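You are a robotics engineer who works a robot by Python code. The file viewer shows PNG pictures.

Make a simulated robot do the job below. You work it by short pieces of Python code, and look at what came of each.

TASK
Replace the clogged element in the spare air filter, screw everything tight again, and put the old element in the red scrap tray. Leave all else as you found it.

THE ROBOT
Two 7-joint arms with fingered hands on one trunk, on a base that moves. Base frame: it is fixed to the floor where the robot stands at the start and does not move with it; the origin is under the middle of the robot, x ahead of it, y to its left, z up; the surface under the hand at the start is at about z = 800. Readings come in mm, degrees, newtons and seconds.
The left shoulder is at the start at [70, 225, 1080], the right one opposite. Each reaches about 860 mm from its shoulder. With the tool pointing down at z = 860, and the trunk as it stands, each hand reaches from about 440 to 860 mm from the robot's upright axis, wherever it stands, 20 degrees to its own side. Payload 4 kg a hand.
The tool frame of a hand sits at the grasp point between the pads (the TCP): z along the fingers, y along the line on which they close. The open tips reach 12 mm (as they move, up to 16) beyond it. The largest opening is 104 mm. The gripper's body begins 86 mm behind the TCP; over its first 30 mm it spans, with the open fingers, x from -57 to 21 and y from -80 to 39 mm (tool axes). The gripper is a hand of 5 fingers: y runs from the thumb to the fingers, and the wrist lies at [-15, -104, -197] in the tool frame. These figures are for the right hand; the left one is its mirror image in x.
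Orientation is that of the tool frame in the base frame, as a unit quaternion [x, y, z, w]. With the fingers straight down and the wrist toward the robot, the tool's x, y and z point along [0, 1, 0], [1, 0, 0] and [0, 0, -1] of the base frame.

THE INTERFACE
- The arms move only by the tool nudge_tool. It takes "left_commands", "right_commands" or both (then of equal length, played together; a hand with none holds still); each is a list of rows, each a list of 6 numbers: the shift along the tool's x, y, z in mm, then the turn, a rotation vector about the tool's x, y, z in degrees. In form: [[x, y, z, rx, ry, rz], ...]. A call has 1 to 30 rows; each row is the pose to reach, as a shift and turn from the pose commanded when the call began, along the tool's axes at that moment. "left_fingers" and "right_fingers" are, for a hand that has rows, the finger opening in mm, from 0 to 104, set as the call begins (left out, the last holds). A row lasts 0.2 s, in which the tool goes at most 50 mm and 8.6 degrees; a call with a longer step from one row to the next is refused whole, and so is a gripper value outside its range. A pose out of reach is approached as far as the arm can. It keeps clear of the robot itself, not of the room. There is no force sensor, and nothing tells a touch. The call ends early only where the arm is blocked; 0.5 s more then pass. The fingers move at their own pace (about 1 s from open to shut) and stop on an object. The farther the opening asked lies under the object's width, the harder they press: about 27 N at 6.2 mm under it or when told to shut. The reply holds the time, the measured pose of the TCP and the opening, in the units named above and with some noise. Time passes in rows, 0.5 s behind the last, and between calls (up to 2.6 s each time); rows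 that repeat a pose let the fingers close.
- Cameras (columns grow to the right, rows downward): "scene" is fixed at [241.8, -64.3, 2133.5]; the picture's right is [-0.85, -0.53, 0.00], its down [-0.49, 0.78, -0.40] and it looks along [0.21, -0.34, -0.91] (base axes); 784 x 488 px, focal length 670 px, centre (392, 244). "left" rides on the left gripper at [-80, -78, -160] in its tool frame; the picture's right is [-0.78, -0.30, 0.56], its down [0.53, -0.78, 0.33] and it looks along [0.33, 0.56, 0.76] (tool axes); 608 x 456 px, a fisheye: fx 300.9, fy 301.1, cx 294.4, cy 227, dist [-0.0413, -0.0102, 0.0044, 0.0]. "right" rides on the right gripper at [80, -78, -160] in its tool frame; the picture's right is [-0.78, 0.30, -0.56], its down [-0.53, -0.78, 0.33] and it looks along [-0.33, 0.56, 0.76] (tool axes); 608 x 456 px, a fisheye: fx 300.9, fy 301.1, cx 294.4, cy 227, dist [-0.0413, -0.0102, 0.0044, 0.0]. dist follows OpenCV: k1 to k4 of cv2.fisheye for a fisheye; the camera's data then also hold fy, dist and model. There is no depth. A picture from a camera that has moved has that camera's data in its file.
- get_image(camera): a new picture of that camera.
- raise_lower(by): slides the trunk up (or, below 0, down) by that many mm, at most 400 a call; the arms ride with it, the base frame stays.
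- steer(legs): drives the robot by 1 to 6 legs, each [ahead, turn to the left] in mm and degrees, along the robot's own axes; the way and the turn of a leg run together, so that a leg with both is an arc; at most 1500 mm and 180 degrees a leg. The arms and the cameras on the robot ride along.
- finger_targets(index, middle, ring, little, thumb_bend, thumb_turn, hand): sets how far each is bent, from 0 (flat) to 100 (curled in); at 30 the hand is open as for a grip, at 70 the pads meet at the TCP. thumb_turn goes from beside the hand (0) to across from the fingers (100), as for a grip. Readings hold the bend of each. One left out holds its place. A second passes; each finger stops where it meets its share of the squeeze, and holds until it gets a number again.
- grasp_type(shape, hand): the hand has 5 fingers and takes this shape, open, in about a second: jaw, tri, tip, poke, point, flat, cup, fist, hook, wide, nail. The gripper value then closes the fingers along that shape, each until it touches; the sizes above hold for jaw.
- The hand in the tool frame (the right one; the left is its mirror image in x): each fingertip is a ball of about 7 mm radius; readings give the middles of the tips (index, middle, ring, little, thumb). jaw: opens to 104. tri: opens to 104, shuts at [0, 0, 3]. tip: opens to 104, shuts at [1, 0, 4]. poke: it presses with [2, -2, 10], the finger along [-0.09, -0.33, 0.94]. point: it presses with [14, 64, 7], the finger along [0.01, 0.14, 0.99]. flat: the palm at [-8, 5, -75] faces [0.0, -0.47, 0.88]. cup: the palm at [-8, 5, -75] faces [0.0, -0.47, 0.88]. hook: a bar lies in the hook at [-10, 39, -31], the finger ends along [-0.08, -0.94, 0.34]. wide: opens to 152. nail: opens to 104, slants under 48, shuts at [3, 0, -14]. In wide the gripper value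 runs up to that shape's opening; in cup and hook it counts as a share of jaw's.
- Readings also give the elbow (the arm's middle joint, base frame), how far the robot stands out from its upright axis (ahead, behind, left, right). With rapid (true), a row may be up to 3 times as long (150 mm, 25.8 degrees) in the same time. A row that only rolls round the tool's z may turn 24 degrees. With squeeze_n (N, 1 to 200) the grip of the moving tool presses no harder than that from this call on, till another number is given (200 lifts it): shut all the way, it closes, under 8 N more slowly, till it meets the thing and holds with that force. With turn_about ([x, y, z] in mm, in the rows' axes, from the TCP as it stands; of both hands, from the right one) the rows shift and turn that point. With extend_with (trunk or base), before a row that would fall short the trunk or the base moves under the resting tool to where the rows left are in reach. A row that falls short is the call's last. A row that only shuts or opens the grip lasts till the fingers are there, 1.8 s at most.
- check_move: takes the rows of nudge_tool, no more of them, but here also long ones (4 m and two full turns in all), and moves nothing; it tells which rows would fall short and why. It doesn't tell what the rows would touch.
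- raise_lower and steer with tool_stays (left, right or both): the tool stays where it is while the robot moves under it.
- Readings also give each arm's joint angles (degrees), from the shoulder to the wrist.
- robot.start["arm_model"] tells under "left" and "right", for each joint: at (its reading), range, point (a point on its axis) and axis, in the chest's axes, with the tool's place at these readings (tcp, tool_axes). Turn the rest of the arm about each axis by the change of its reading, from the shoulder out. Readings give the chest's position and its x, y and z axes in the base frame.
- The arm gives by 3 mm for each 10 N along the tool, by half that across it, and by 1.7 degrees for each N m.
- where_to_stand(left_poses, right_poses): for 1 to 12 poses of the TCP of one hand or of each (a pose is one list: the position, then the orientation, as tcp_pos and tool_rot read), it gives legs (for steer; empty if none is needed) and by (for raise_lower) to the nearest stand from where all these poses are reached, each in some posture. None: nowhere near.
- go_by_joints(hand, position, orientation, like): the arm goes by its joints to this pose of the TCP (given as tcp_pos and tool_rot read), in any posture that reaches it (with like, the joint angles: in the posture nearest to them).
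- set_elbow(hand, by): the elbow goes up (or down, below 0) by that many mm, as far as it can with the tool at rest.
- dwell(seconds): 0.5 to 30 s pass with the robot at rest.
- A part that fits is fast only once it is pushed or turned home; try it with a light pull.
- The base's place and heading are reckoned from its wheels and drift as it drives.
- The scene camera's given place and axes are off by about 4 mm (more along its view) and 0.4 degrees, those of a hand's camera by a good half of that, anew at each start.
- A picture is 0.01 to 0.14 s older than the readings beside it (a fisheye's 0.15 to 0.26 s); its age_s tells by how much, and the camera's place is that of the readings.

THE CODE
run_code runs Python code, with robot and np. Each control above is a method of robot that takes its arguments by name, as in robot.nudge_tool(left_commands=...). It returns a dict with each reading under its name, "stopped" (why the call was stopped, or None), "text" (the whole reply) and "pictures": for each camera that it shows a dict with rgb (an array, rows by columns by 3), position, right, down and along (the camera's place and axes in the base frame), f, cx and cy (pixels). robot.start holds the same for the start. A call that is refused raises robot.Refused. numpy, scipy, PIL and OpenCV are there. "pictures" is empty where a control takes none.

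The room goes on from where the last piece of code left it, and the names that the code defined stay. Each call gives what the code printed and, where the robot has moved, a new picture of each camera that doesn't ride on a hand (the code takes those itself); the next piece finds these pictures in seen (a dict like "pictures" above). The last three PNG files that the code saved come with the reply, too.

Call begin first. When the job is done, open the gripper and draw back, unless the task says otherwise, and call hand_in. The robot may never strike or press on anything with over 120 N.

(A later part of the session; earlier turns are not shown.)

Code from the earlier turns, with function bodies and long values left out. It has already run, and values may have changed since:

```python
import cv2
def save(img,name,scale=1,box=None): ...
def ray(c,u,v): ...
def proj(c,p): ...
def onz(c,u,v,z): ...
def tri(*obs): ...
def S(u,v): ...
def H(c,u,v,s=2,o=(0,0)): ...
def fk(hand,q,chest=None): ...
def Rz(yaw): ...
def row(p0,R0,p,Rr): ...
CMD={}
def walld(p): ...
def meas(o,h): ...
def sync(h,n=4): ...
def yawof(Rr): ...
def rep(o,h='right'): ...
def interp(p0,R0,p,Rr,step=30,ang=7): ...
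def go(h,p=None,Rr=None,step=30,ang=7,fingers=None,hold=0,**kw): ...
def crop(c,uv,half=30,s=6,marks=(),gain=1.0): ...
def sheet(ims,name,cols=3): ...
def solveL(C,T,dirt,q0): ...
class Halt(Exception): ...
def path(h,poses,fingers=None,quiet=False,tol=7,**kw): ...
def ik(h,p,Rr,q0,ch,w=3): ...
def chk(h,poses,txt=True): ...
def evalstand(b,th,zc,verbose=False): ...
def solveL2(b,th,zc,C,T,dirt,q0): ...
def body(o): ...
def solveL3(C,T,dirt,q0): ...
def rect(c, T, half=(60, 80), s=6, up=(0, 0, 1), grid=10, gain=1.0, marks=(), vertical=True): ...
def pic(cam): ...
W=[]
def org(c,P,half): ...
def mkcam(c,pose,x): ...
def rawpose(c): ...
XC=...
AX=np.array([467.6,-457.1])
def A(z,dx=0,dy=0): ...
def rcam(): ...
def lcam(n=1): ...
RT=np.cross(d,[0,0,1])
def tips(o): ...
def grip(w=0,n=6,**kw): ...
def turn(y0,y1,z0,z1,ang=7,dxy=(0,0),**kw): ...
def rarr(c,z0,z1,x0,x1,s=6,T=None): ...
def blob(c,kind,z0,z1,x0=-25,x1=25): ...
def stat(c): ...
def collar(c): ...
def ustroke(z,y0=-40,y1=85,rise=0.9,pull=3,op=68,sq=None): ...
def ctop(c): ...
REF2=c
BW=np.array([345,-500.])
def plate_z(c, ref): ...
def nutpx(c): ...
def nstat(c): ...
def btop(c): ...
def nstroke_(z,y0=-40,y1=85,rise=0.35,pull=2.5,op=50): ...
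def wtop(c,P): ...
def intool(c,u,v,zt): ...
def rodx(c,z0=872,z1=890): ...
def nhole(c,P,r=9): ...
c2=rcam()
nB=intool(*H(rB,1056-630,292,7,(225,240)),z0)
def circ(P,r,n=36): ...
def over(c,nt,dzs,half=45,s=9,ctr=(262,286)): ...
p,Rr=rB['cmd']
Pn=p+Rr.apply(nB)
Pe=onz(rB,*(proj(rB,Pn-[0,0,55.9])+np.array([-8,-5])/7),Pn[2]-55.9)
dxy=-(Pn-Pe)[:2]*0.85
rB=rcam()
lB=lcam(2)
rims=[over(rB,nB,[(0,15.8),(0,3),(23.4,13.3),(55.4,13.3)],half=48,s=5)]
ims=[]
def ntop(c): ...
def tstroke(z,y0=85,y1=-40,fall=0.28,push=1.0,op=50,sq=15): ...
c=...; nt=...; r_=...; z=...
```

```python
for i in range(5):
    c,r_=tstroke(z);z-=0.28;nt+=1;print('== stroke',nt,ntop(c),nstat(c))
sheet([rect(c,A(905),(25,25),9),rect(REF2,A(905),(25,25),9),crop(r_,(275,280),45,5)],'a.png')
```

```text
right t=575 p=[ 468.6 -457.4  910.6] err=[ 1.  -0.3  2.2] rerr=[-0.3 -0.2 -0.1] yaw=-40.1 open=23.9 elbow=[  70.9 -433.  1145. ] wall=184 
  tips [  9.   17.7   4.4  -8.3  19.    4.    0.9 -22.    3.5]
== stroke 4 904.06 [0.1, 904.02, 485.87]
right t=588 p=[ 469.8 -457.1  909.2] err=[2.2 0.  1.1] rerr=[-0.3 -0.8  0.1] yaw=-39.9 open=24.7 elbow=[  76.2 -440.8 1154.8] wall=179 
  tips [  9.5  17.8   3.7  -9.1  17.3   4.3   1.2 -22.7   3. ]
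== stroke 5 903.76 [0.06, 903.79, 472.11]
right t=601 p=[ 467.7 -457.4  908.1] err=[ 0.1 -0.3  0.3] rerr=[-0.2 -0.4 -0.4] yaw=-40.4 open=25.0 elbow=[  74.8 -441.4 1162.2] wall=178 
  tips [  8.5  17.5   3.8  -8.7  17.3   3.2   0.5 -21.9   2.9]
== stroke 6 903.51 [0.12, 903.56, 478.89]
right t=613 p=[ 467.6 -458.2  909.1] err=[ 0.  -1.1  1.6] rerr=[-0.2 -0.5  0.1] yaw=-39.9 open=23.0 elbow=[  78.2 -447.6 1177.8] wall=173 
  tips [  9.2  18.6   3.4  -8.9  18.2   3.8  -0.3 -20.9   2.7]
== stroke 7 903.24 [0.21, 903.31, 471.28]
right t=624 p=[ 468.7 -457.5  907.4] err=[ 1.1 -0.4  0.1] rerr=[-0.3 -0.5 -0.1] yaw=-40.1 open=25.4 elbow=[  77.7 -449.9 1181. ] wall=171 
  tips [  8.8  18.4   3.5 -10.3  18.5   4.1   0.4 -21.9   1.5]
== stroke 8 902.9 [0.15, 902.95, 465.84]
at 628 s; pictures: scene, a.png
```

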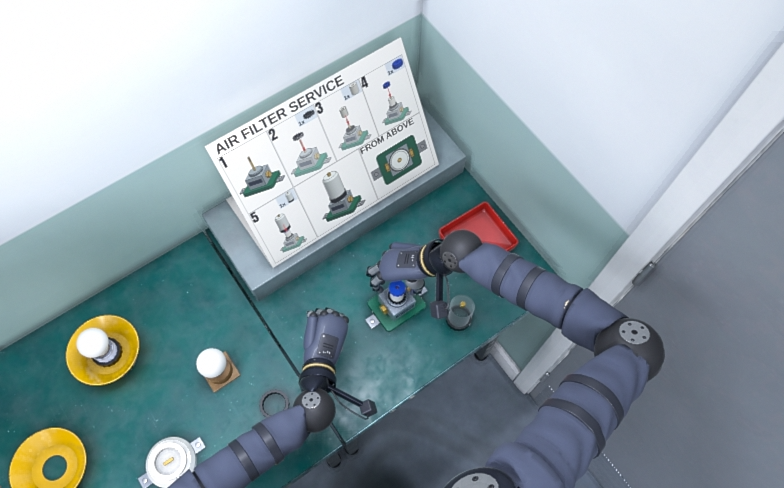

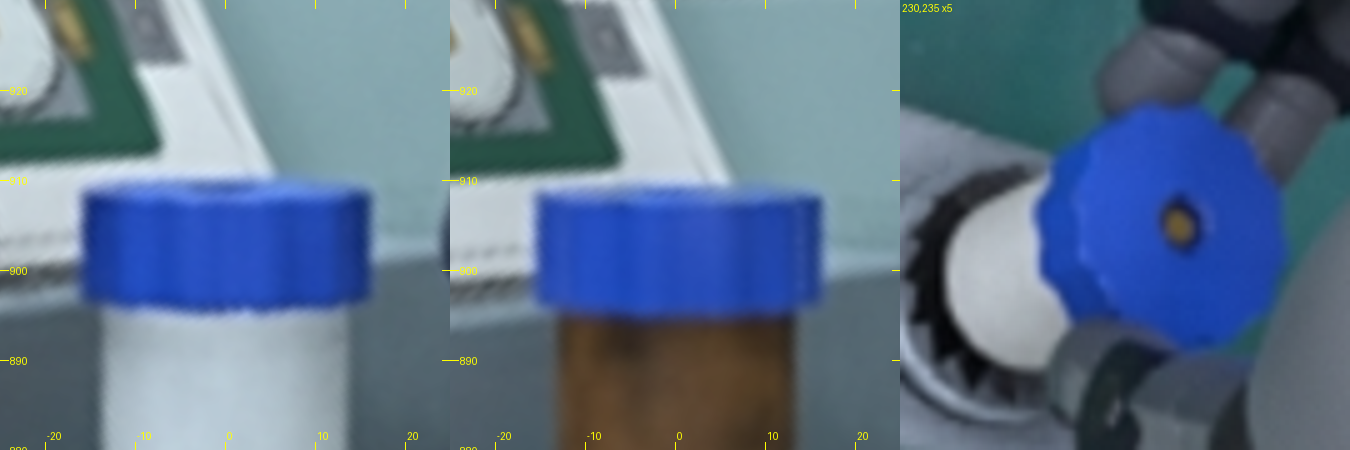

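```python
def lobes(c,zt=-0.5,N=12):
    p,Rr=c['cmd'];uv=nhole(c,p-[0,0,zt]);uv=uv+[0.8,0];ct=intool(c,*uv,zt)
    th=np.radians(np.arange(55,216,1.5));rr=np.arange(12,19,0.1)
    P=ct+np.stack([np.outer(np.cos(th),rr),np.outer(np.sin(th),rr),np.zeros((len(th),len(rr)))],-1).reshape(-1,3)
    q=proj(c,p+Rr.apply(P)).reshape(len(th),len(rr),2).astype(np.float32)
    a=cv2.remap(c['rgb'],q[...,0],q[...,1],cv2.INTER_CUBIC).astype(float);b=a[...,2]-(a[...,0]+a[...,1])/2
    hi=b[:,:8].mean(1,keepdims=True);lo=b[:,-8:].mean(1,keepdims=True);w=np.clip((b-lo)/(hi-lo+1e-6),0,1);e=12+w.sum(1)*0.1
    M=np.c_[np.ones_like(th),np.cos(th),np.sin(th),np.cos(2*th),np.sin(2*th),np.cos(N*th),np.sin(N*th)]
    k=np.linalg.lstsq(M,e,rcond=None)[0];ph=np.degrees(np.arctan2(k[6],k[5]))/N
    return ph,np.hypot(k[5],k[6])
print([(N,np.round(lobes(r_,N=N),2).tolist()) for N in (10,11,12,13,14)])
def steps(z,y0,y1,dy=10,fall=0.0,track=lobes,ang=3.4,stop=None):
    out=[];ys=np.arange(y0,y1-0.01,-dy)
    for k,y in enumerate(ys):
        o=go('right',A(z-fall*k/max(1,len(ys)-1)),Rz(y),ang=ang,quiet=True,hold=0 if k else 0);c=rcam();p,Rr=meas(o,'right')
        ph,am=track(c) if track else (0,0)
        # tool z is down: world angle of a lobe = yaw - phase (mod 30)
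        print(f"y={y:.0f} yawerr={yawof(Rr)-y:+.1f} err={p-CMD['right'][0]} inhand={ph%30:.1f} world={(yawof(Rr)-ph)%30:.1f} amp={am:.2f} tips={tips(o)[:,:2].ravel()}")
        out.append(c)
        if stop and stop(o,yawof(Rr)-y): break
    return out
go('right',A(z),Rz(85),ang=15,quiet=True,hold=2)
go('right',fingers=0,hold=4,quiet=True,squeeze_n=15)
cs=steps(z-0.5,85,-35,fall=0.28,stop=lambda o,e: tips(o)[2,0]<-5 or e>1.2)
```

```text
[(10, [-4.85, 0.08]), (11, [6.15, 0.27]), (12, [-13.72, 0.4]), (13, [-2.6, 0.29]), (14, [6.38, 0.08])]
y=85 yawerr=-0.2 err=[-0.1 -0.3  1.1] inhand=21.0 world=3.8 amp=0.36 tips=[  8.9  18.7  -9.1  19.5   0.3 -20.7]
y=75 yawerr=-0.1 err=[-0.4 -1.5  0.7] inhand=15.8 world=29.1 amp=0.33 tips=[  9.4  17.9  -9.1  18.9  -2.2 -20.6]
y=65 yawerr=+0.0 err=[-0.3 -1.2  0.3] inhand=17.2 world=17.9 amp=0.36 tips=[  9.4  17.9  -9.2  18.7  -0.6 -21.3]
y=55 yawerr=+0.1 err=[-0.2 -1.2  0.5] inhand=15.6 world=9.5 amp=0.34 tips=[  9.4  17.9  -9.5  19.9  -0.6 -21.3]
y=45 yawerr=+0.2 err=[-1.7  0.2  0.7] inhand=14.1 world=1.1 amp=0.37 tips=[ 10.3  18.3  -9.5  19.9  -1.8 -20. ]
y=35 yawerr=+0.3 err=[-0.9 -0.3  0.6] inhand=15.4 world=20.0 amp=0.32 tips=[ 10.3  18.3  -8.6  18.8  -0.6 -20.9]
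y=25 yawerr=+0.3 err=[-0.8  0.2  0.6] inhand=13.5 world=11.8 amp=0.37 tips=[ 10.3  18.3  -8.6  18.8  -1.3 -21.5]
y=15 yawerr=+0.5 err=[0.7 0.4 0.4] inhand=14.4 world=1.2 amp=0.39 tips=[  8.8  18.5  -8.6  18.8   0.6 -21.8]
y=5 yawerr=+0.5 err=[0.8 0.7 0. ] inhand=12.1 world=23.4 amp=0.35 tips=[  8.8  18.5  -8.6  18.8  -1.1 -21.5]
y=-5 yawerr=+0.7 err=[1.  0.9 0.3] inhand=10.7 world=15.0 amp=0.35 tips=[  8.8  18.5  -8.6  18.8  -1.7 -20.7]
y=-15 yawerr=+0.6 err=[-0.3  0.2 -0.4] inhand=7.4 world=8.2 amp=0.34 tips=[  8.8  18.5  -8.9  19.8  -1.7 -20.7]
y=-25 yawerr=+0.8 err=[-0.1  0.  -0.3] inhand=7.7 world=28.1 amp=0.36 tips=[  8.8  18.1  -8.9  19.8  -1.7 -20.7]
y=-35 yawerr=+0.9 err=[0.1 1.8 0.9] inhand=6.0 world=19.9 amp=0.34 tips=[  8.8  18.1  -8.9  19.8  -1.6 -21.6]
at 644 s; pictures: scene
```

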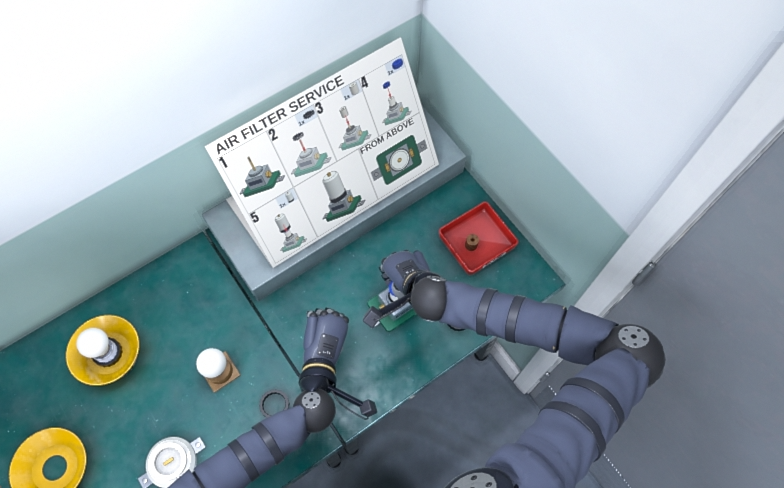

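```python
z-=0.28
go('right',fingers=50,hold=3,quiet=True)
o=go('right',A(z),Rz(20),ang=20,hold=2);c=lcam(2);print(ntop(c),nstat(c));r_=rcam();ph=lobes(r_)[0];print('world',(20-ph)%30)
go('right',A(z),Rz(70),ang=15,quiet=True,hold=2)
go('right',fingers=0,hold=5,quiet=True,squeeze_n=200)
cs=steps(z-0.3,70,14,dy=7,stop=lambda o,e: tips(o)[2,0]<-7 or e>1.8)
sheet([crop(x,(275,280),45,4) for x in cs[::2]],'a.png',5)
```

```text
right t=647 p=[ 467.6 -456.3  908.1] err=[0.  0.8 0.1] rerr=[ 0.  -0.2  0.1] yaw=20.1 open=50.6 elbow=[  82.6 -457.6 1209.2] wall=166 
902.4 [0.1, 902.48, 476.23]
world 20.331370043866382
y=70 yawerr=-0.0 err=[-0.6  0.4  0.5] inhand=20.3 world=19.7 amp=0.37 tips=[  8.9  18.2 -10.6  19.3   0.1 -21.3]
y=63 yawerr=+0.0 err=[-1.4  1.   0.1] inhand=13.3 world=19.7 amp=0.34 tips=[  9.1  17.2  -9.4  18.8  -2.6 -21. ]
y=56 yawerr=+0.5 err=[-1.3  1.1  0.7] inhand=8.2 world=18.3 amp=0.29 tips=[  9.1  17.2  -9.4  18.8  -4.2 -20.2]
y=49 yawerr=+0.9 err=[-1.   1.1  0.8] inhand=4.2 world=15.7 amp=0.30 tips=[  9.1  17.2  -7.8  19.2  -4.2 -20.2]
y=42 yawerr=+1.0 err=[-0.2  0.3  1.6] inhand=9.6 world=3.4 amp=0.31 tips=[  9.1  17.2  -8.9  19.3  -0.5 -21.2]
y=35 yawerr=+0.9 err=[-0.4  0.6  1.4] inhand=8.6 world=27.3 amp=0.28 tips=[  7.7  16.3  -8.9  19.3  -0.5 -21.2]
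y=28 yawerr=+1.1 err=[-0.2  0.6  1.4] inhand=9.5 world=19.6 amp=0.29 tips=[  7.7  16.3  -8.9  19.3   0.  -21.3]
right t=659 p=[ 473.6 -450.1  909.1] err=[6.  7.  1.4] rerr=[ 0.3 -0.2  0.5] yaw=21.5 open=11.3 elbow=[  90.3 -456.8 1206.8] wall=169 
time_s: 658.8
left_tcp_pos: [557.3, -339.3, 872.1]
left_tool_rot: [0.935, 0.117, 0.245, 0.228]
left_opening: 0.0
left_shape: fist
left_bend: [100.0, 100.0, 100.0, 100.0, 86.0, 85.0]
left_fingertips: [[-5.0, -5.4, -58.0], [10.6, -6.9, -58.0], [25.1, -9.7, -62.3], [37.1, -10.3, -67.2], [-20.6, 18.6, -19.4]]
left_joint angles: [44.6, -3.2, -91.6, 74.8, -27.4, -49.1, 60.5]
left_elbow: [545.6, 120.4, 1046.9]
right_tcp_pos: [473.6, -450.1, 909.1]
right_tool_rot: [0.563, 0.827, 0.003, 0.0]
right_opening: 11.3
right_shape: tri
right_bend: [70.0, 68.0, 100.0, 100.0, 74.0, 96.0]
right_fingertips: [[5.5, 9.6, 1.9], [-9.8, 11.9, 3.0], [-24.9, -4.8, -64.7], [-36.9, -5.4, -70.6], [15.1, 10.0, -7.9]]
right_joint angles: [44.6, 72.9, -65.5, 95.0, 101.0, -40.7, -41.7]
right_elbow: [90.3, -456.8, 1206.8]
right joints allow a turn about the tool's z of: [180.0, -150.0]
trunk travel left (down, up): [-775.0, 165.0]
robot x, y, heading: [192.1, 89.8, -26.9]
stands out: [557.0, 270.0, 308.0, 600.0]
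chest position: [196.1, 91.1, 1281.3]
chest axes: [[0.8897, -0.4566, -0.0016], [0.4566, 0.8897, -0.0019], [0.0022, 0.0009, 1.0]]
Traceback (most recent call last):
  File "code67", line 7, in <module>
    cs=steps(z-0.3,70,14,dy=7,stop=lambda o,e: tips(o)[2,0]<-7 or e>1.8)
  File "code66", line 16, in steps
    o=go('right',A(z-fall*k/max(1,len(ys)-1)),Rz(y),ang=ang,quiet=True,hold=0 if k else 0);c=rcam();p,Rr=meas(o,'right')
  File "code4", line 40, in go
    return path(h,ps,fingers,**kw)
  File "code8", line 18, in path
    rep(o,h);print(o['text']);raise Halt()
                              ^^^^^^^^^^^^
Halt
at 659 s; pictures: scene
```

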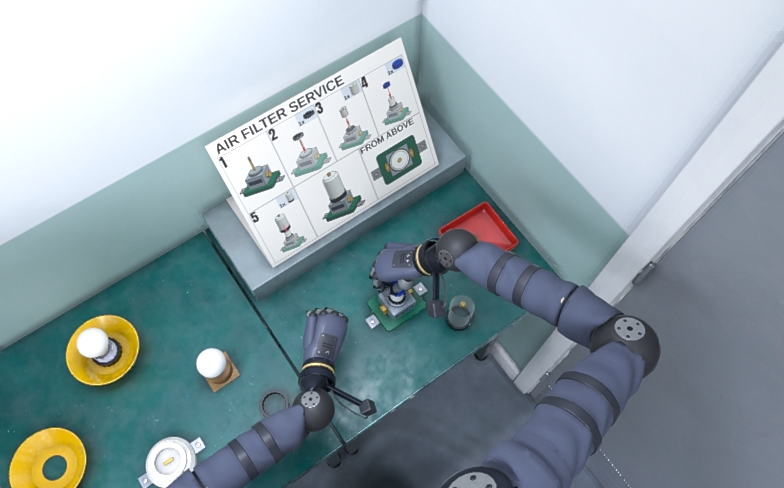

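```python
c=lcam();r_=pic('right')
sheet([rect(c,A(900),(45,45),7),crop(r_,(275,280),70,5)],'a.png')
```

```text
at 660 s; pictures: a.png
```

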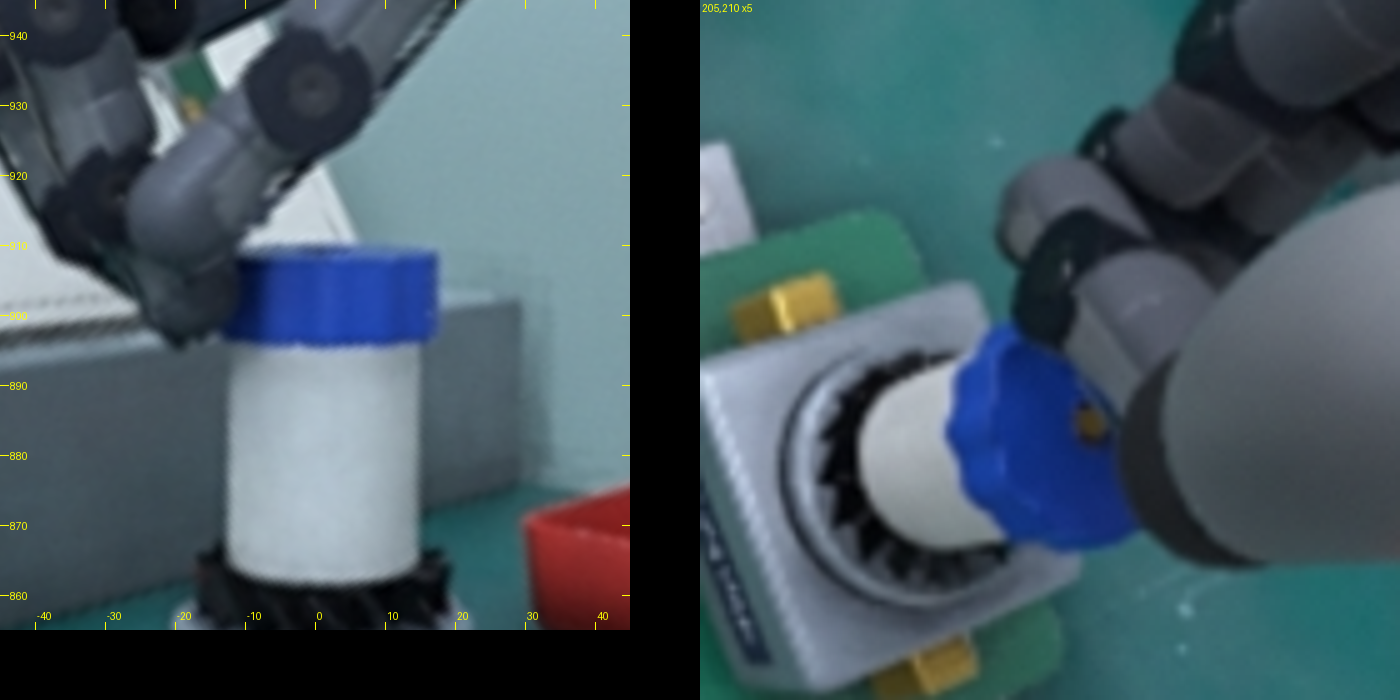

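```python
o=go('right',A(909,10,12),step=5,hold=1,tol=12)
o=go('right',A(935,10,12),step=6,tol=12)
o=grip(55,5)
o=go('right',A(935),Rz(20),hold=1)
o=go('right',A(915),step=6,hold=2)
c=lcam(3);r_=rcam();print(ntop(c),nstat(c),'world',(20-lobes(r_,zt=7)[0])%30)
sheet([rect(c,A(885),(30,35),9),rect(REF2,A(885),(30,35),9),crop(r_,(275,280),55,5)],'a.png')
```

```text
right t=661 p=[ 482.  -446.   909.2] err=[ 4.4 -0.9  0.2] rerr=[ 0.1 -0.2  0. ] yaw=21.0 open=2.4 elbow=[  96.1 -458.1 1204.2] wall=170 
right t=663 p=[ 478.4 -445.5  935.5] err=[ 0.8 -0.4  0.5] rerr=[ 0.1 -0.1 -0.1] yaw=20.9 open=0.0 elbow=[  88.8 -459.7 1214.8] wall=166 
right t=665 p=[ 478.7 -445.6  935.2] err=[ 1.1 -0.5  0.2] rerr=[0. 0. 0.] yaw=21.0 open=55.1 elbow=[  88.8 -459.7 1214.8] wall=166 
  tips [  9.4  35.4   3.8  -9.   34.6   3.9   0.3 -35.8   2.9]
right t=666 p=[ 468.8 -457.4  935.1] err=[ 1.2 -0.3  0.1] rerr=[ 0.  0. -0.] yaw=20.0 open=55.1 elbow=[  80.2 -459.2 1220.3] wall=163 
right t=667 p=[ 469.  -456.2  914. ] err=[ 1.4  0.9 -1. ] rerr=[0.2 0.  0. ] yaw=20.0 open=55.1 elbow=[  81.7 -457.2 1210.6] wall=166 
902.4 [-0.03, 902.43, 475.37] world 19.07820564179513
at 667 s; pictures: scene, a.png
```

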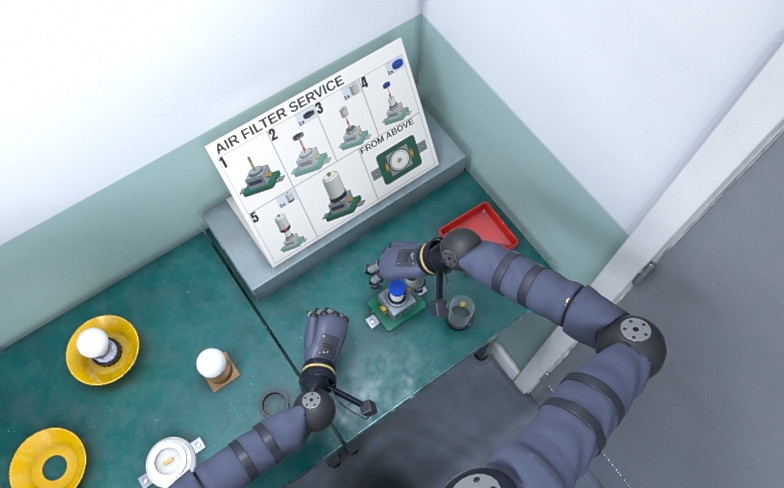

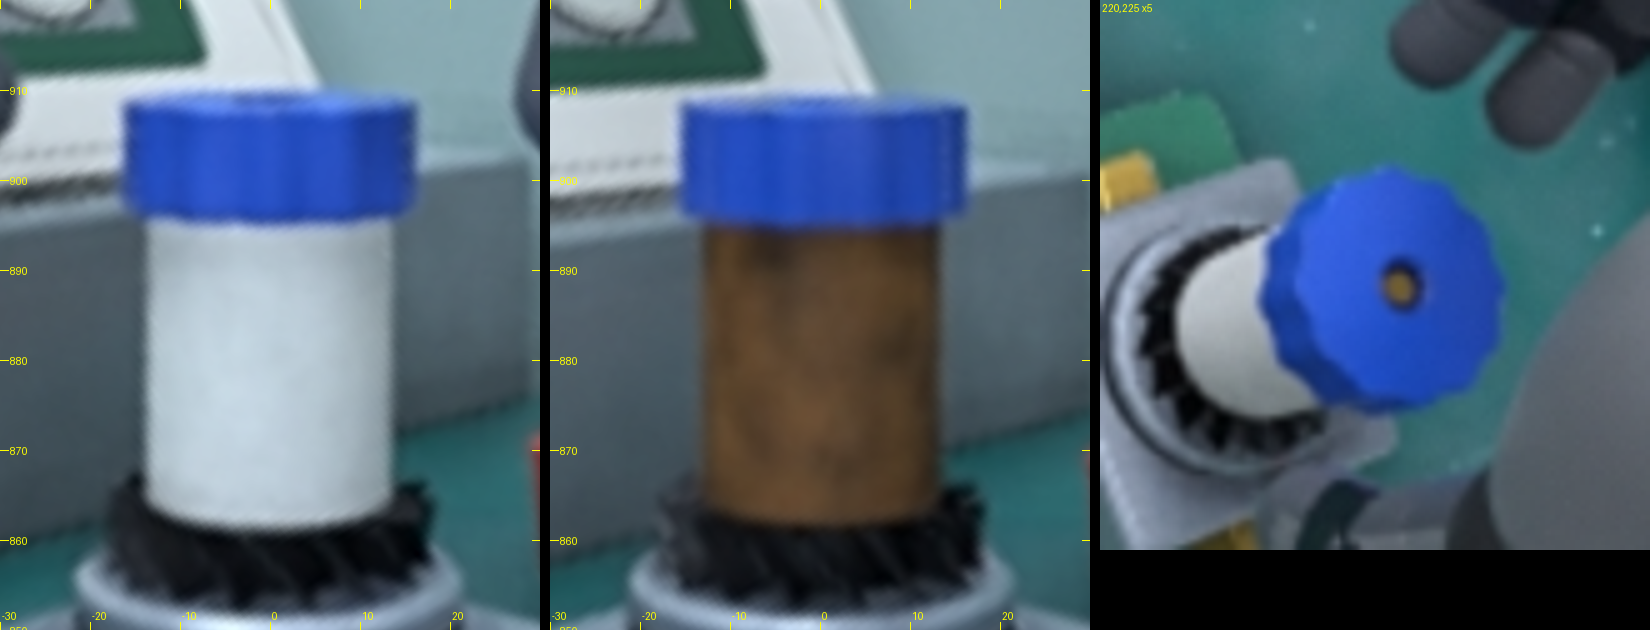

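```python
print('original phase',[round((yawof(w['cmd'][1])-lobes(mkcam(w,w['cmd'],XC),zt=w['cmd'][0][2]-907.5)[0])%30,1) for w in (W[1],W[2],W[4])])
go('right',A(905.5),Rz(64),ang=15,step=5,quiet=True,hold=2)
go('right',fingers=0,hold=5,quiet=True,squeeze_n=200)
_l=lambda c: lobes(c,zt=-2.0)
cs=steps(905.2,64,36,dy=4,track=_l,ang=2,stop=lambda o,e: abs(tips(o)[2,0])>6.5 or e>1.5 or tips(o)[2,2]<0)
c=lcam()
go('right',fingers=52,hold=3,quiet=True)
o=go('right',A(908),Rz(20),ang=15,hold=2);r_=rcam();print('world',(20-lobes(r_)[0])%30);c2=lcam(2);print(ntop(c2))
sheet([rect(c,A(900),(35,30),7),crop(cs[-1],(275,280),45,4)],'a.png')
```

```text
original phase [np.float64(7.8), np.float64(7.7), np.float64(18.7)]
Traceback (most recent call last):
  File "code70", line 3, in <module>
    go('right',A(905.5),Rz(64),ang=15,step=5,quiet=True,hold=2)
    ~~^^^^^^^^^^^^^^^^^^^^^^^^^^^^^^^^^^^^^^^^^^^^^^^^^^^^^^^^^
  File "code4", line 40, in go
    return path(h,ps,fingers,**kw)
  File "code8", line 13, in path
    o=robot.nudge_tool(**a,**kw);last.update(o)
Refused: row 1 steps farther than a row can; nothing moved
at 667 s; pictures: scene
```

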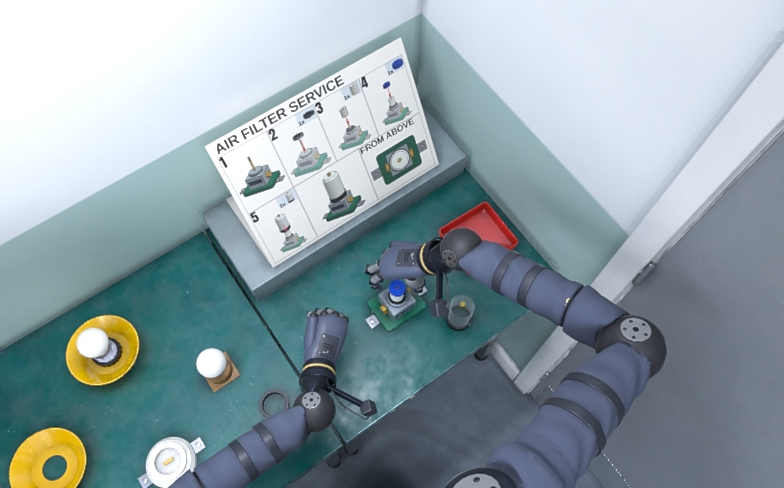

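```python
go('right',A(905.5),Rz(64),ang=7,step=5,quiet=True,hold=2)
go('right',fingers=0,hold=5,quiet=True,squeeze_n=200)
_l=lambda c: lobes(c,zt=-2.0)
cs=steps(905.2,64,36,dy=4,track=_l,ang=2,stop=lambda o,e: abs(tips(o)[2,0])>6.5 or e>1.5 or tips(o)[2,2]<0)
c=lcam()
go('right',fingers=52,hold=3,quiet=True)
o=go('right',A(908),Rz(20),ang=7,hold=2);r_=rcam();print('world',(20-lobes(r_)[0])%30);c2=lcam(2);print(ntop(c2))
sheet([rect(c,A(900),(35,30),7),crop(cs[-1],(275,280),45,4)],'a.png')
```

```text
y=64 yawerr=+0.1 err=[ 0.8 -0.1 -0.1] inhand=14.6 world=19.5 amp=0.33 tips=[  9.6  17.9  -8.6  18.3   0.8 -20.4]
y=60 yawerr=+0.2 err=[ 0.3  0.2 -0.1] inhand=13.1 world=17.1 amp=0.33 tips=[ 10.1  18.2  -8.3  17.1  -1.  -19.9]
y=56 yawerr=+0.2 err=[ 0.2 -1.  -0.6] inhand=7.3 world=18.9 amp=0.33 tips=[ 10.1  18.2  -8.3  17.1  -1.9 -20.1]
y=52 yawerr=+0.9 err=[-1.3  0.7 -0.4] inhand=5.0 world=17.9 amp=0.30 tips=[  8.9  18.   -8.6  18.   -3.1 -19.7]
y=48 yawerr=+0.9 err=[0.8 0.  0.4] inhand=0.9 world=18.1 amp=0.31 tips=[  8.9  18.   -8.2  18.2  -3.5 -20. ]
y=44 yawerr=+0.4 err=[ 2.2 -3.5  1.4] inhand=26.9 world=17.4 amp=0.40 tips=[  9.1  19.1  -9.4  16.2   0.1 -20.9]
y=40 yawerr=+0.5 err=[ 2.3 -3.9  1.5] inhand=23.2 world=17.3 amp=0.34 tips=[  9.1  19.1  -9.4  16.2   0.1 -20.9]
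y=36 yawerr=+0.9 err=[ 2.1 -4.   1.4] inhand=25.2 world=11.7 amp=0.36 tips=[  9.1  19.1  -9.4  16.2  -1.4 -20.7]
right t=682 p=[ 467.4 -457.6  907.5] err=[-0.2 -0.5 -0.5] rerr=[ 0.2  0.1 -0. ] yaw=20.0 open=52.5 elbow=[  85.  -457.5 1207.3] wall=167 
world 13.111861903948114
902.28
at 682 s; pictures: scene, a.png
```

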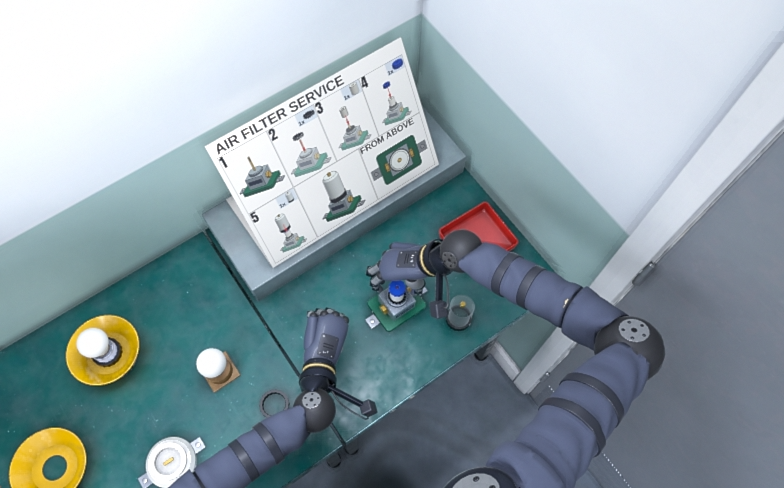

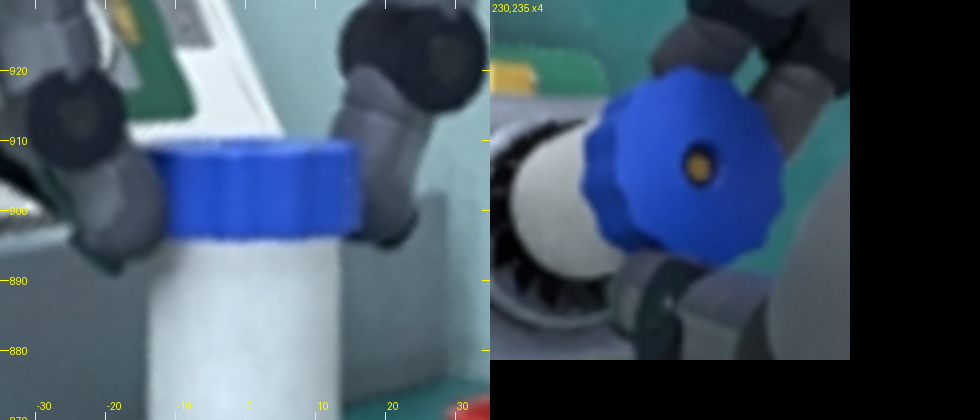

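```python
go('right',A(905.5),Rz(62.5),ang=7,step=5,quiet=True,hold=2)
go('right',fingers=0,hold=5,quiet=True,squeeze_n=200)
cs=steps(905.0,62.5,26.5,dy=4,track=_l,ang=2,stop=lambda o,e: abs(tips(o)[2,0])>6.5 or e>1.6 or tips(o)[2,2]<0 or np.linalg.norm(np.array(o['right_tcp_pos'])[:2]-AX)>4.5)
go('right',fingers=52,hold=3,quiet=True)
o=go('right',A(908),Rz(20),ang=7,hold=2);r_=rcam();print('world',(20-lobes(r_)[0])%30);c2=lcam(2);print(ntop(c2))
sheet([rect(c2,A(885),(35,35),7),crop(r_,(275,280),45,5)],'a.png')
```

```text
y=62 yawerr=+0.1 err=[0.1 1.2 0.4] inhand=18.0 world=14.6 amp=0.34 tips=[  7.3  17.7 -10.3  17.5   0.7 -21.7]
y=58 yawerr=+0.4 err=[-1.   1.5  0.7] inhand=15.2 world=13.7 amp=0.33 tips=[  7.3  17.7 -10.3  17.5  -2.1 -19.9]
y=54 yawerr=+0.6 err=[-1.5  2.   0.7] inhand=12.8 world=12.3 amp=0.34 tips=[  8.9  16.7  -9.8  17.7  -3.7 -19.7]
y=50 yawerr=+0.3 err=[-0.5  1.5  0.6] inhand=7.0 world=13.8 amp=0.28 tips=[  8.9  16.7  -9.1  19.4  -3.6 -19.9]
y=46 yawerr=+0.8 err=[-0.4  1.5  0.5] inhand=5.4 world=11.9 amp=0.34 tips=[  8.9  16.7  -8.   19.2  -3.6 -19.9]
y=42 yawerr=+1.0 err=[-0.6  1.5  0.4] inhand=2.0 world=11.5 amp=0.30 tips=[  8.9  16.7  -9.7  19.2  -4.5 -19.8]
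y=38 yawerr=+1.2 err=[-0.4  1.6  0.3] inhand=29.7 world=9.9 amp=0.33 tips=[  8.3  16.2  -9.7  19.2  -4.5 -19.8]
y=34 yawerr=+1.2 err=[-0.2  1.6  0.4] inhand=29.7 world=6.0 amp=0.31 tips=[  9.3  17.2  -9.7  19.2  -4.7 -19. ]
y=30 yawerr=+1.4 err=[-0.5  1.   0.4] inhand=29.8 world=2.2 amp=0.30 tips=[  9.3  17.2  -9.7  19.2  -4.7 -20.9]
y=26 yawerr=+1.1 err=[-0.5  1.   0.6] inhand=28.2 world=29.3 amp=0.35 tips=[  9.3  17.2  -9.7  19.2  -3.8 -21.2]
right t=697 p=[ 467.3 -456.1  909.3] err=[-0.3  1.   1.3] rerr=[ 0.3  0.1 -0. ] yaw=20.0 open=51.7 elbow=[  84.6 -458.  1210.1] wall=166 
world 27.359624010968343
902.07
at 697 s; pictures: scene, a.png
```

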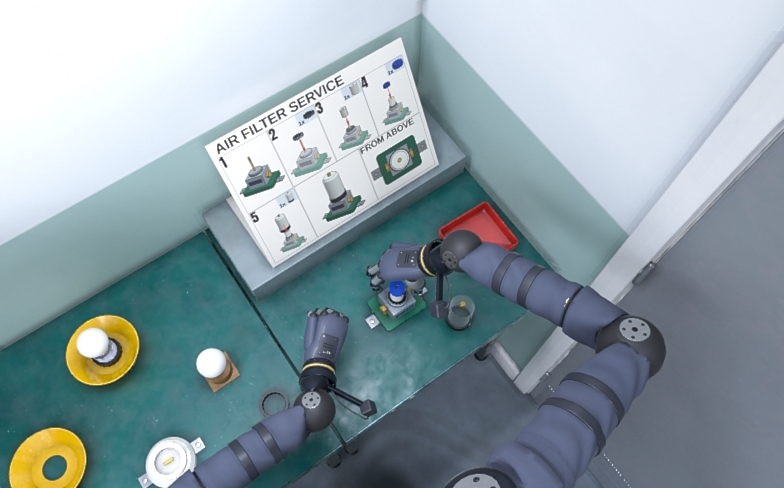

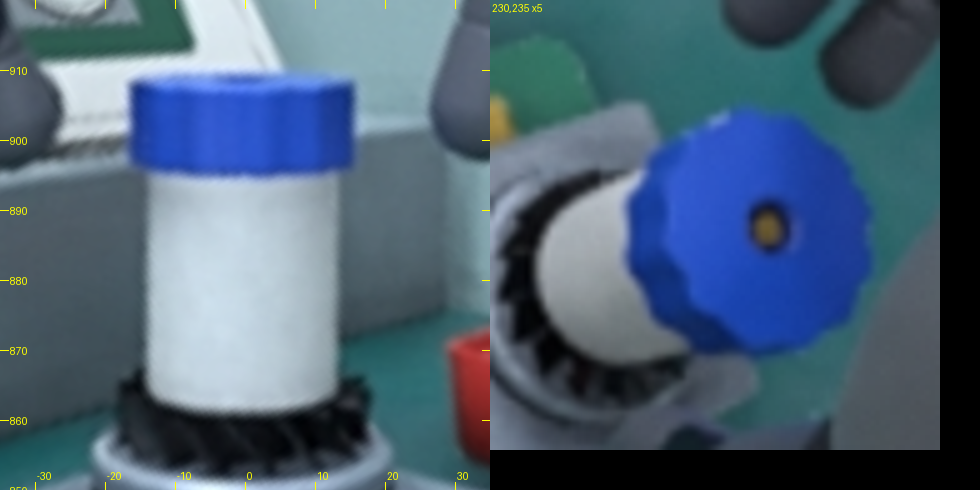

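```python
o=go('right',A(965),step=12)
o=go('right',[*BW,965],step=20,fingers=78)
o=go('right',[*BW,915],step=12,hold=2);robot.dwell(seconds=1);c1=rcam()
def brass_px(c,P,r=14):
    uv=proj(c,P);a=c['rgb'].astype(float);Y,X=np.mgrid[:456,:608]
    w=np.clip(((a[...,0]+a[...,1])/2-a[...,2]-15)/25,0,1)*(a[...,0]>a[...,1]-8)*((X-uv[0])**2+(Y-uv[1])**2<(2*r)**2)
    return np.array([(w*X).sum(),(w*Y).sum()])/w.sum()
uv=brass_px(c1,[*BW,889]);Pb=onz(c1,*uv,889);print(uv,Pb)
crop(c1,(255,290),70,6,marks=[uv,proj(c1,circ([*Pb[:2],814],26.5)),proj(c1,circ([*Pb[:2],797],26.5))]).save('a.png')
```

```text
right t=699 p=[ 469.2 -456.7  965.8] err=[1.6 0.4 0.8] rerr=[ 0.2  0.  -0. ] yaw=20.0 open=51.7 elbow=[  76.4 -457.9 1227.8] wall=163 
right t=701 p=[ 345.6 -501.9  964.3] err=[ 0.6 -1.9 -0.7] rerr=[ 0.3 -0.  -0. ] yaw=20.0 open=77.0 elbow=[  -4.8 -432.3 1294.5] wall=155 
right t=702 p=[ 345.5 -499.6  915.9] err=[0.5 0.4 0.9] rerr=[ 0.3 -0.   0. ] yaw=20.0 open=77.0 elbow=[  10.7 -443.5 1275.9] wall=151 
[266.9 289. ] [ 343.2 -501.4  889. ]
at 703 s; pictures: scene, a.png
```

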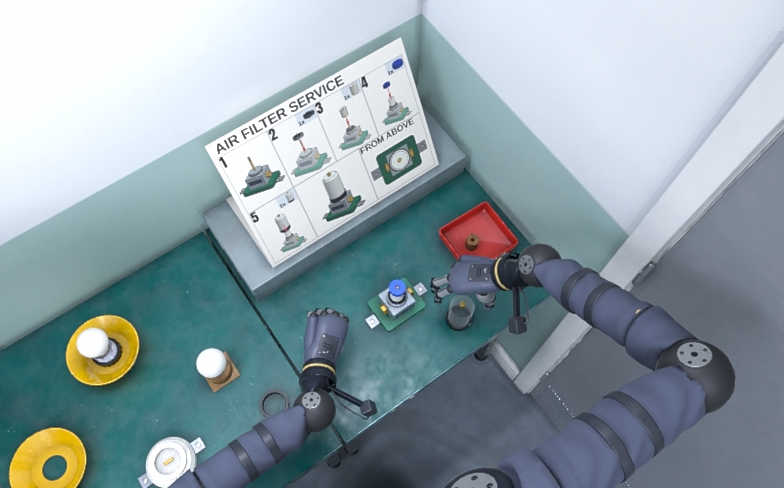

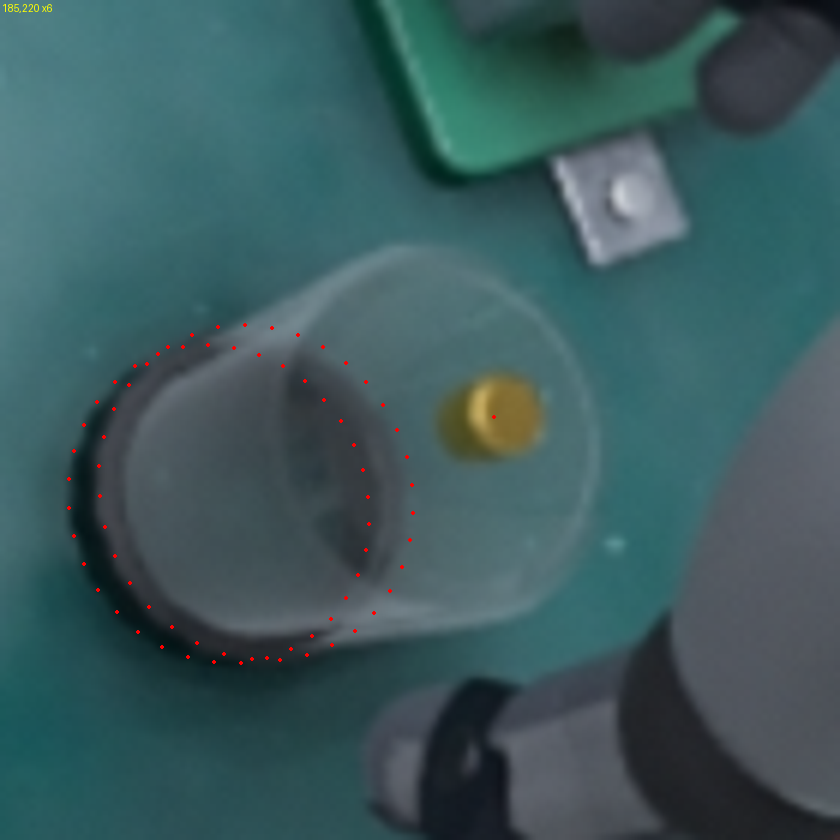

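```python
BW2=np.array([344.0,-501.3])
o=go('right',[*BW2,868],step=8,hold=2);c1=rcam()
o=grip(0,6,squeeze_n=20);c2=rcam()
o=go('right',[*BW2,885],step=4,hold=0,quiet=True)
o=go('right',[*BW2,1005],step=15,hold=1);c3=rcam()
sheet([crop(x,(265,288),65,4) for x in (c1,c2,c3)],'b.png')
o=go('right',A(1005),step=15)
o=go('right',A(990),step=5,hold=2);rA=rcam();lA=lcam(2)
sheet([rect(lA,A(905),(40,55),6),crop(rA,(250,292),66,5)],'a.png')
```

```text
right t=705 p=[ 343.3 -500.5  867.2] err=[-0.7  0.8 -0.8] rerr=[ 0.3  0.1 -0. ] yaw=20.0 open=77.0 elbow=[  26.  -444.3 1251. ] wall=156 
right t=708 p=[ 343.3 -500.5  867.3] err=[-0.7  0.8 -0.7] rerr=[ 0.3 -0.  -0. ] yaw=20.0 open=38.0 elbow=[  26.  -444.3 1251. ] wall=156 
  tips [  9.   25.4   4.3  -7.8  26.8   4.    0.1 -29.1   2.9]
right t=711 p=[ 344.  -500.4 1005.3] err=[0.  0.9 0.3] rerr=[ 0.3 -0.  -0. ] yaw=20.0 open=37.1 elbow=[  -9.4 -426.5 1308.6] wall=159 
right t=714 p=[ 466.9 -456.5 1006.6] err=[-0.7  0.6  1.6] rerr=[-0.  -0.3 -0. ] yaw=20.0 open=37.1 elbow=[  68.5 -458.1 1236.9] wall=160 
right t=715 p=[ 467.6 -456.9  990. ] err=[0.  0.2 0. ] rerr=[-0.  -0.3 -0. ] yaw=20.0 open=36.9 elbow=[  69.5 -459.1 1235.2] wall=159
at 715 s; pictures: scene, b.png, a.png
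```

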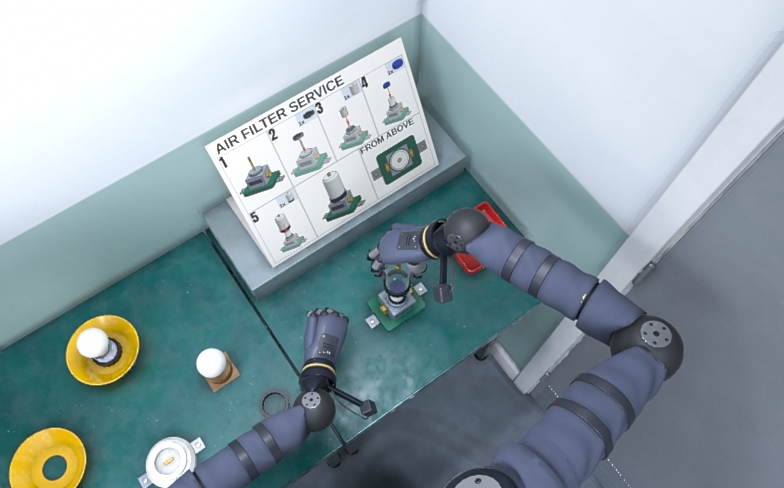

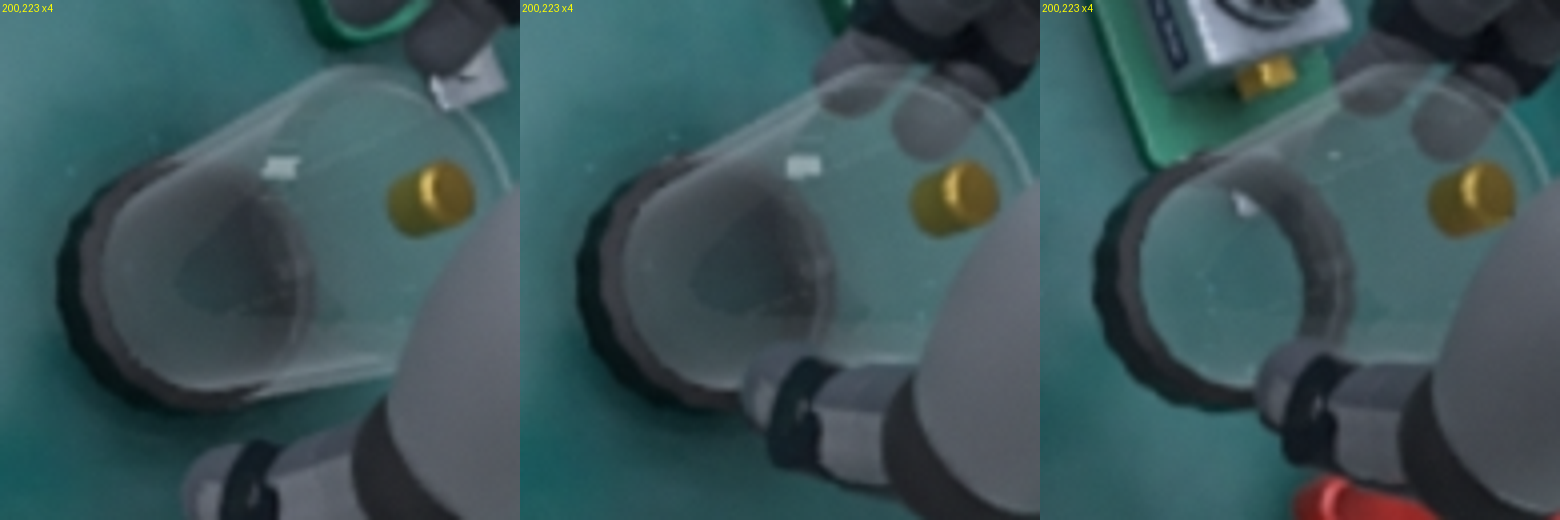

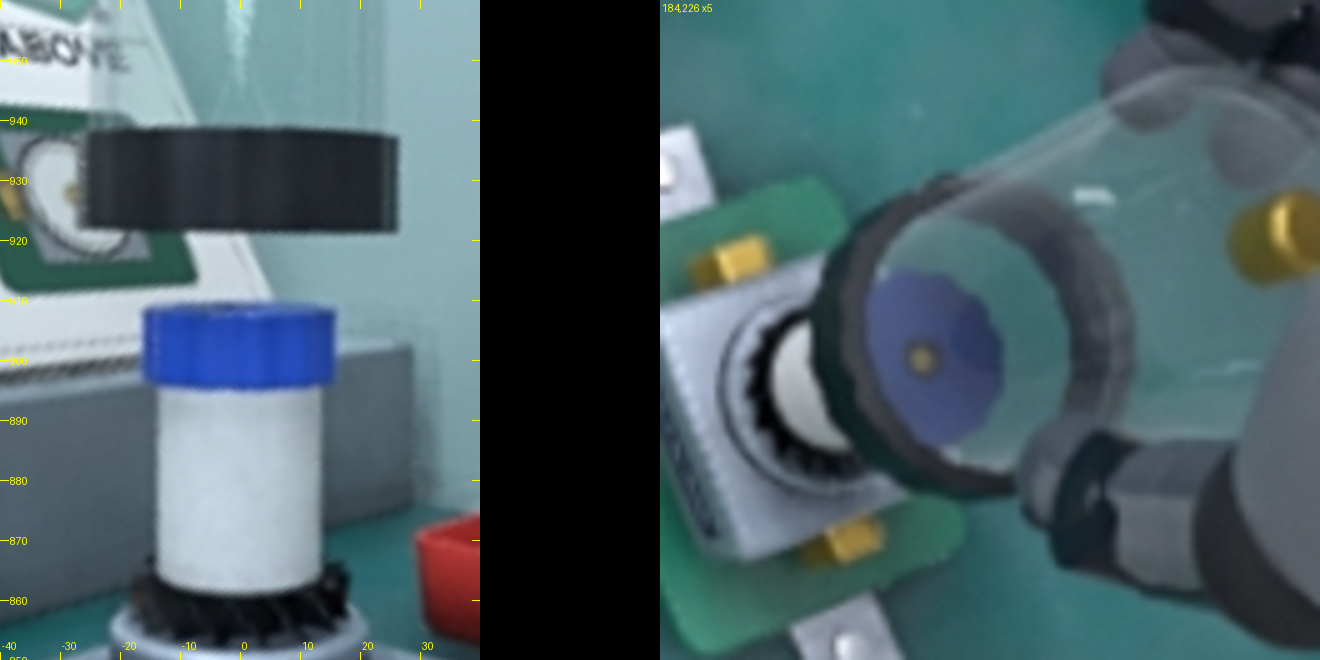

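```python
o=go('right',A(965),step=5,quiet=True)
o=go('right',A(938),step=5,hold=2);rA=rcam();lA=lcam(2)
uv=nhole(rA,A(907.5),r=7);Pn=onz(rA,*uv,907.5);print(Pn)
sheet([rect(lA,A(885),(40,45),7),crop(rA,(250,292),63,5,marks=[proj(rA,circ([*Pn[:2],938-70+16.5],26.5)),proj(rA,circ([*Pn[:2],938-70],26.5))])],'a.png')
```

```text
right t=718 p=[ 467.  -456.1  935.9] err=[-0.6  1.  -2.1] rerr=[-0.  -0.3 -0. ] yaw=20.0 open=37.0 elbow=[  81.2 -459.2 1218.5] wall=164 
[ 466.5 -457.7  907.5]
at 718 s; pictures: scene, a.png
```

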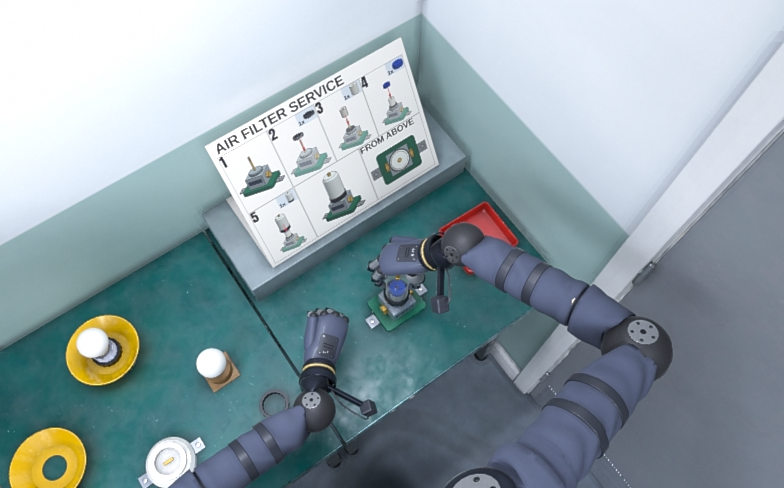

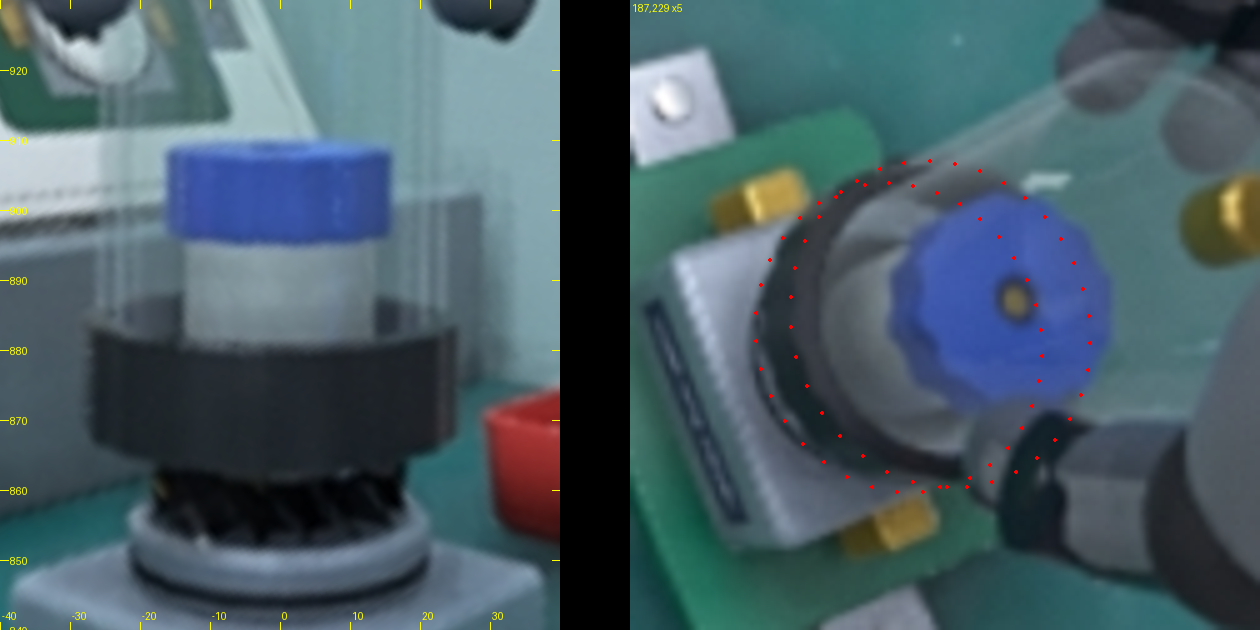

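```python
dxy=np.array([-0.65,-0.85]);ims=[]
for zz in (929,925,922,920,918.5):
    o=go('right',A(zz,*dxy),step=2,hold=1);c=lcam();print('   ',ctop(c),np.round(blob(c,'brass',930,965,-10,10),2).tolist(),tips(o).ravel());ims.append(rect(c,A(870),(36,30),5))
    if o['right_tcp_pos'][2]-zz>2.8: break
sheet(ims,'a.png',3)
```

```text
right t=719 p=[ 467.  -457.4  929. ] err=[0.  0.6 0. ] rerr=[-0.  -0.3 -0. ] yaw=20.0 open=37.1 elbow=[  78.2 -458.6 1215.1] wall=163 
    872.5 [0.54, 954.74, 62.75] [  8.4  25.5   3.6  -9.7  27.3   4.2  -0.9 -28.5   3.4]
right t=720 p=[ 466.5 -457.3  925.2] err=[-0.5  0.7  0.2] rerr=[-0.  -0.3 -0. ] yaw=20.0 open=37.1 elbow=[  80.8 -455.8 1216.5] wall=167 
    868.83 [1.01, 951.06, 64.29] [  8.4  25.5   3.6  -9.7  27.3   4.2  -0.9 -28.5   3.4]
right t=720 p=[ 466.  -456.5  922.9] err=[-1.   1.5  0.9] rerr=[-0.  -0.3 -0. ] yaw=20.0 open=37.0 elbow=[  78.6 -458.6 1211.8] wall=163 
    864.0 [0.13, 946.91, 69.72] [  8.5  26.3   3.2  -9.9  27.7   4.3   0.7 -27.5   3.6]
right t=721 p=[ 466.1 -456.4  922.7] err=[-0.9  1.6  2.7] rerr=[-0.2 -0.3 -0. ] yaw=20.0 open=37.0 elbow=[  78.6 -458.6 1211.8] wall=163 
    863.83 [0.22, 946.52, 67.98] [  8.5  26.3   3.2  -9.9  27.7   4.3   0.7 -27.5   3.6]
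right t=722 p=[ 466.2 -456.4  922.5] err=[-0.8  1.6  4. ] rerr=[-0.2 -0.3 -0. ] yaw=20.0 open=37.0 elbow=[  78.6 -458.6 1211.8] wall=163 
    863.67 [-0.33, 946.36, 67.35] [  8.5  26.3   3.2  -9.2  26.4   4.5  -0.3 -29.    3.1]
at 722 s; pictures: scene, a.png
```

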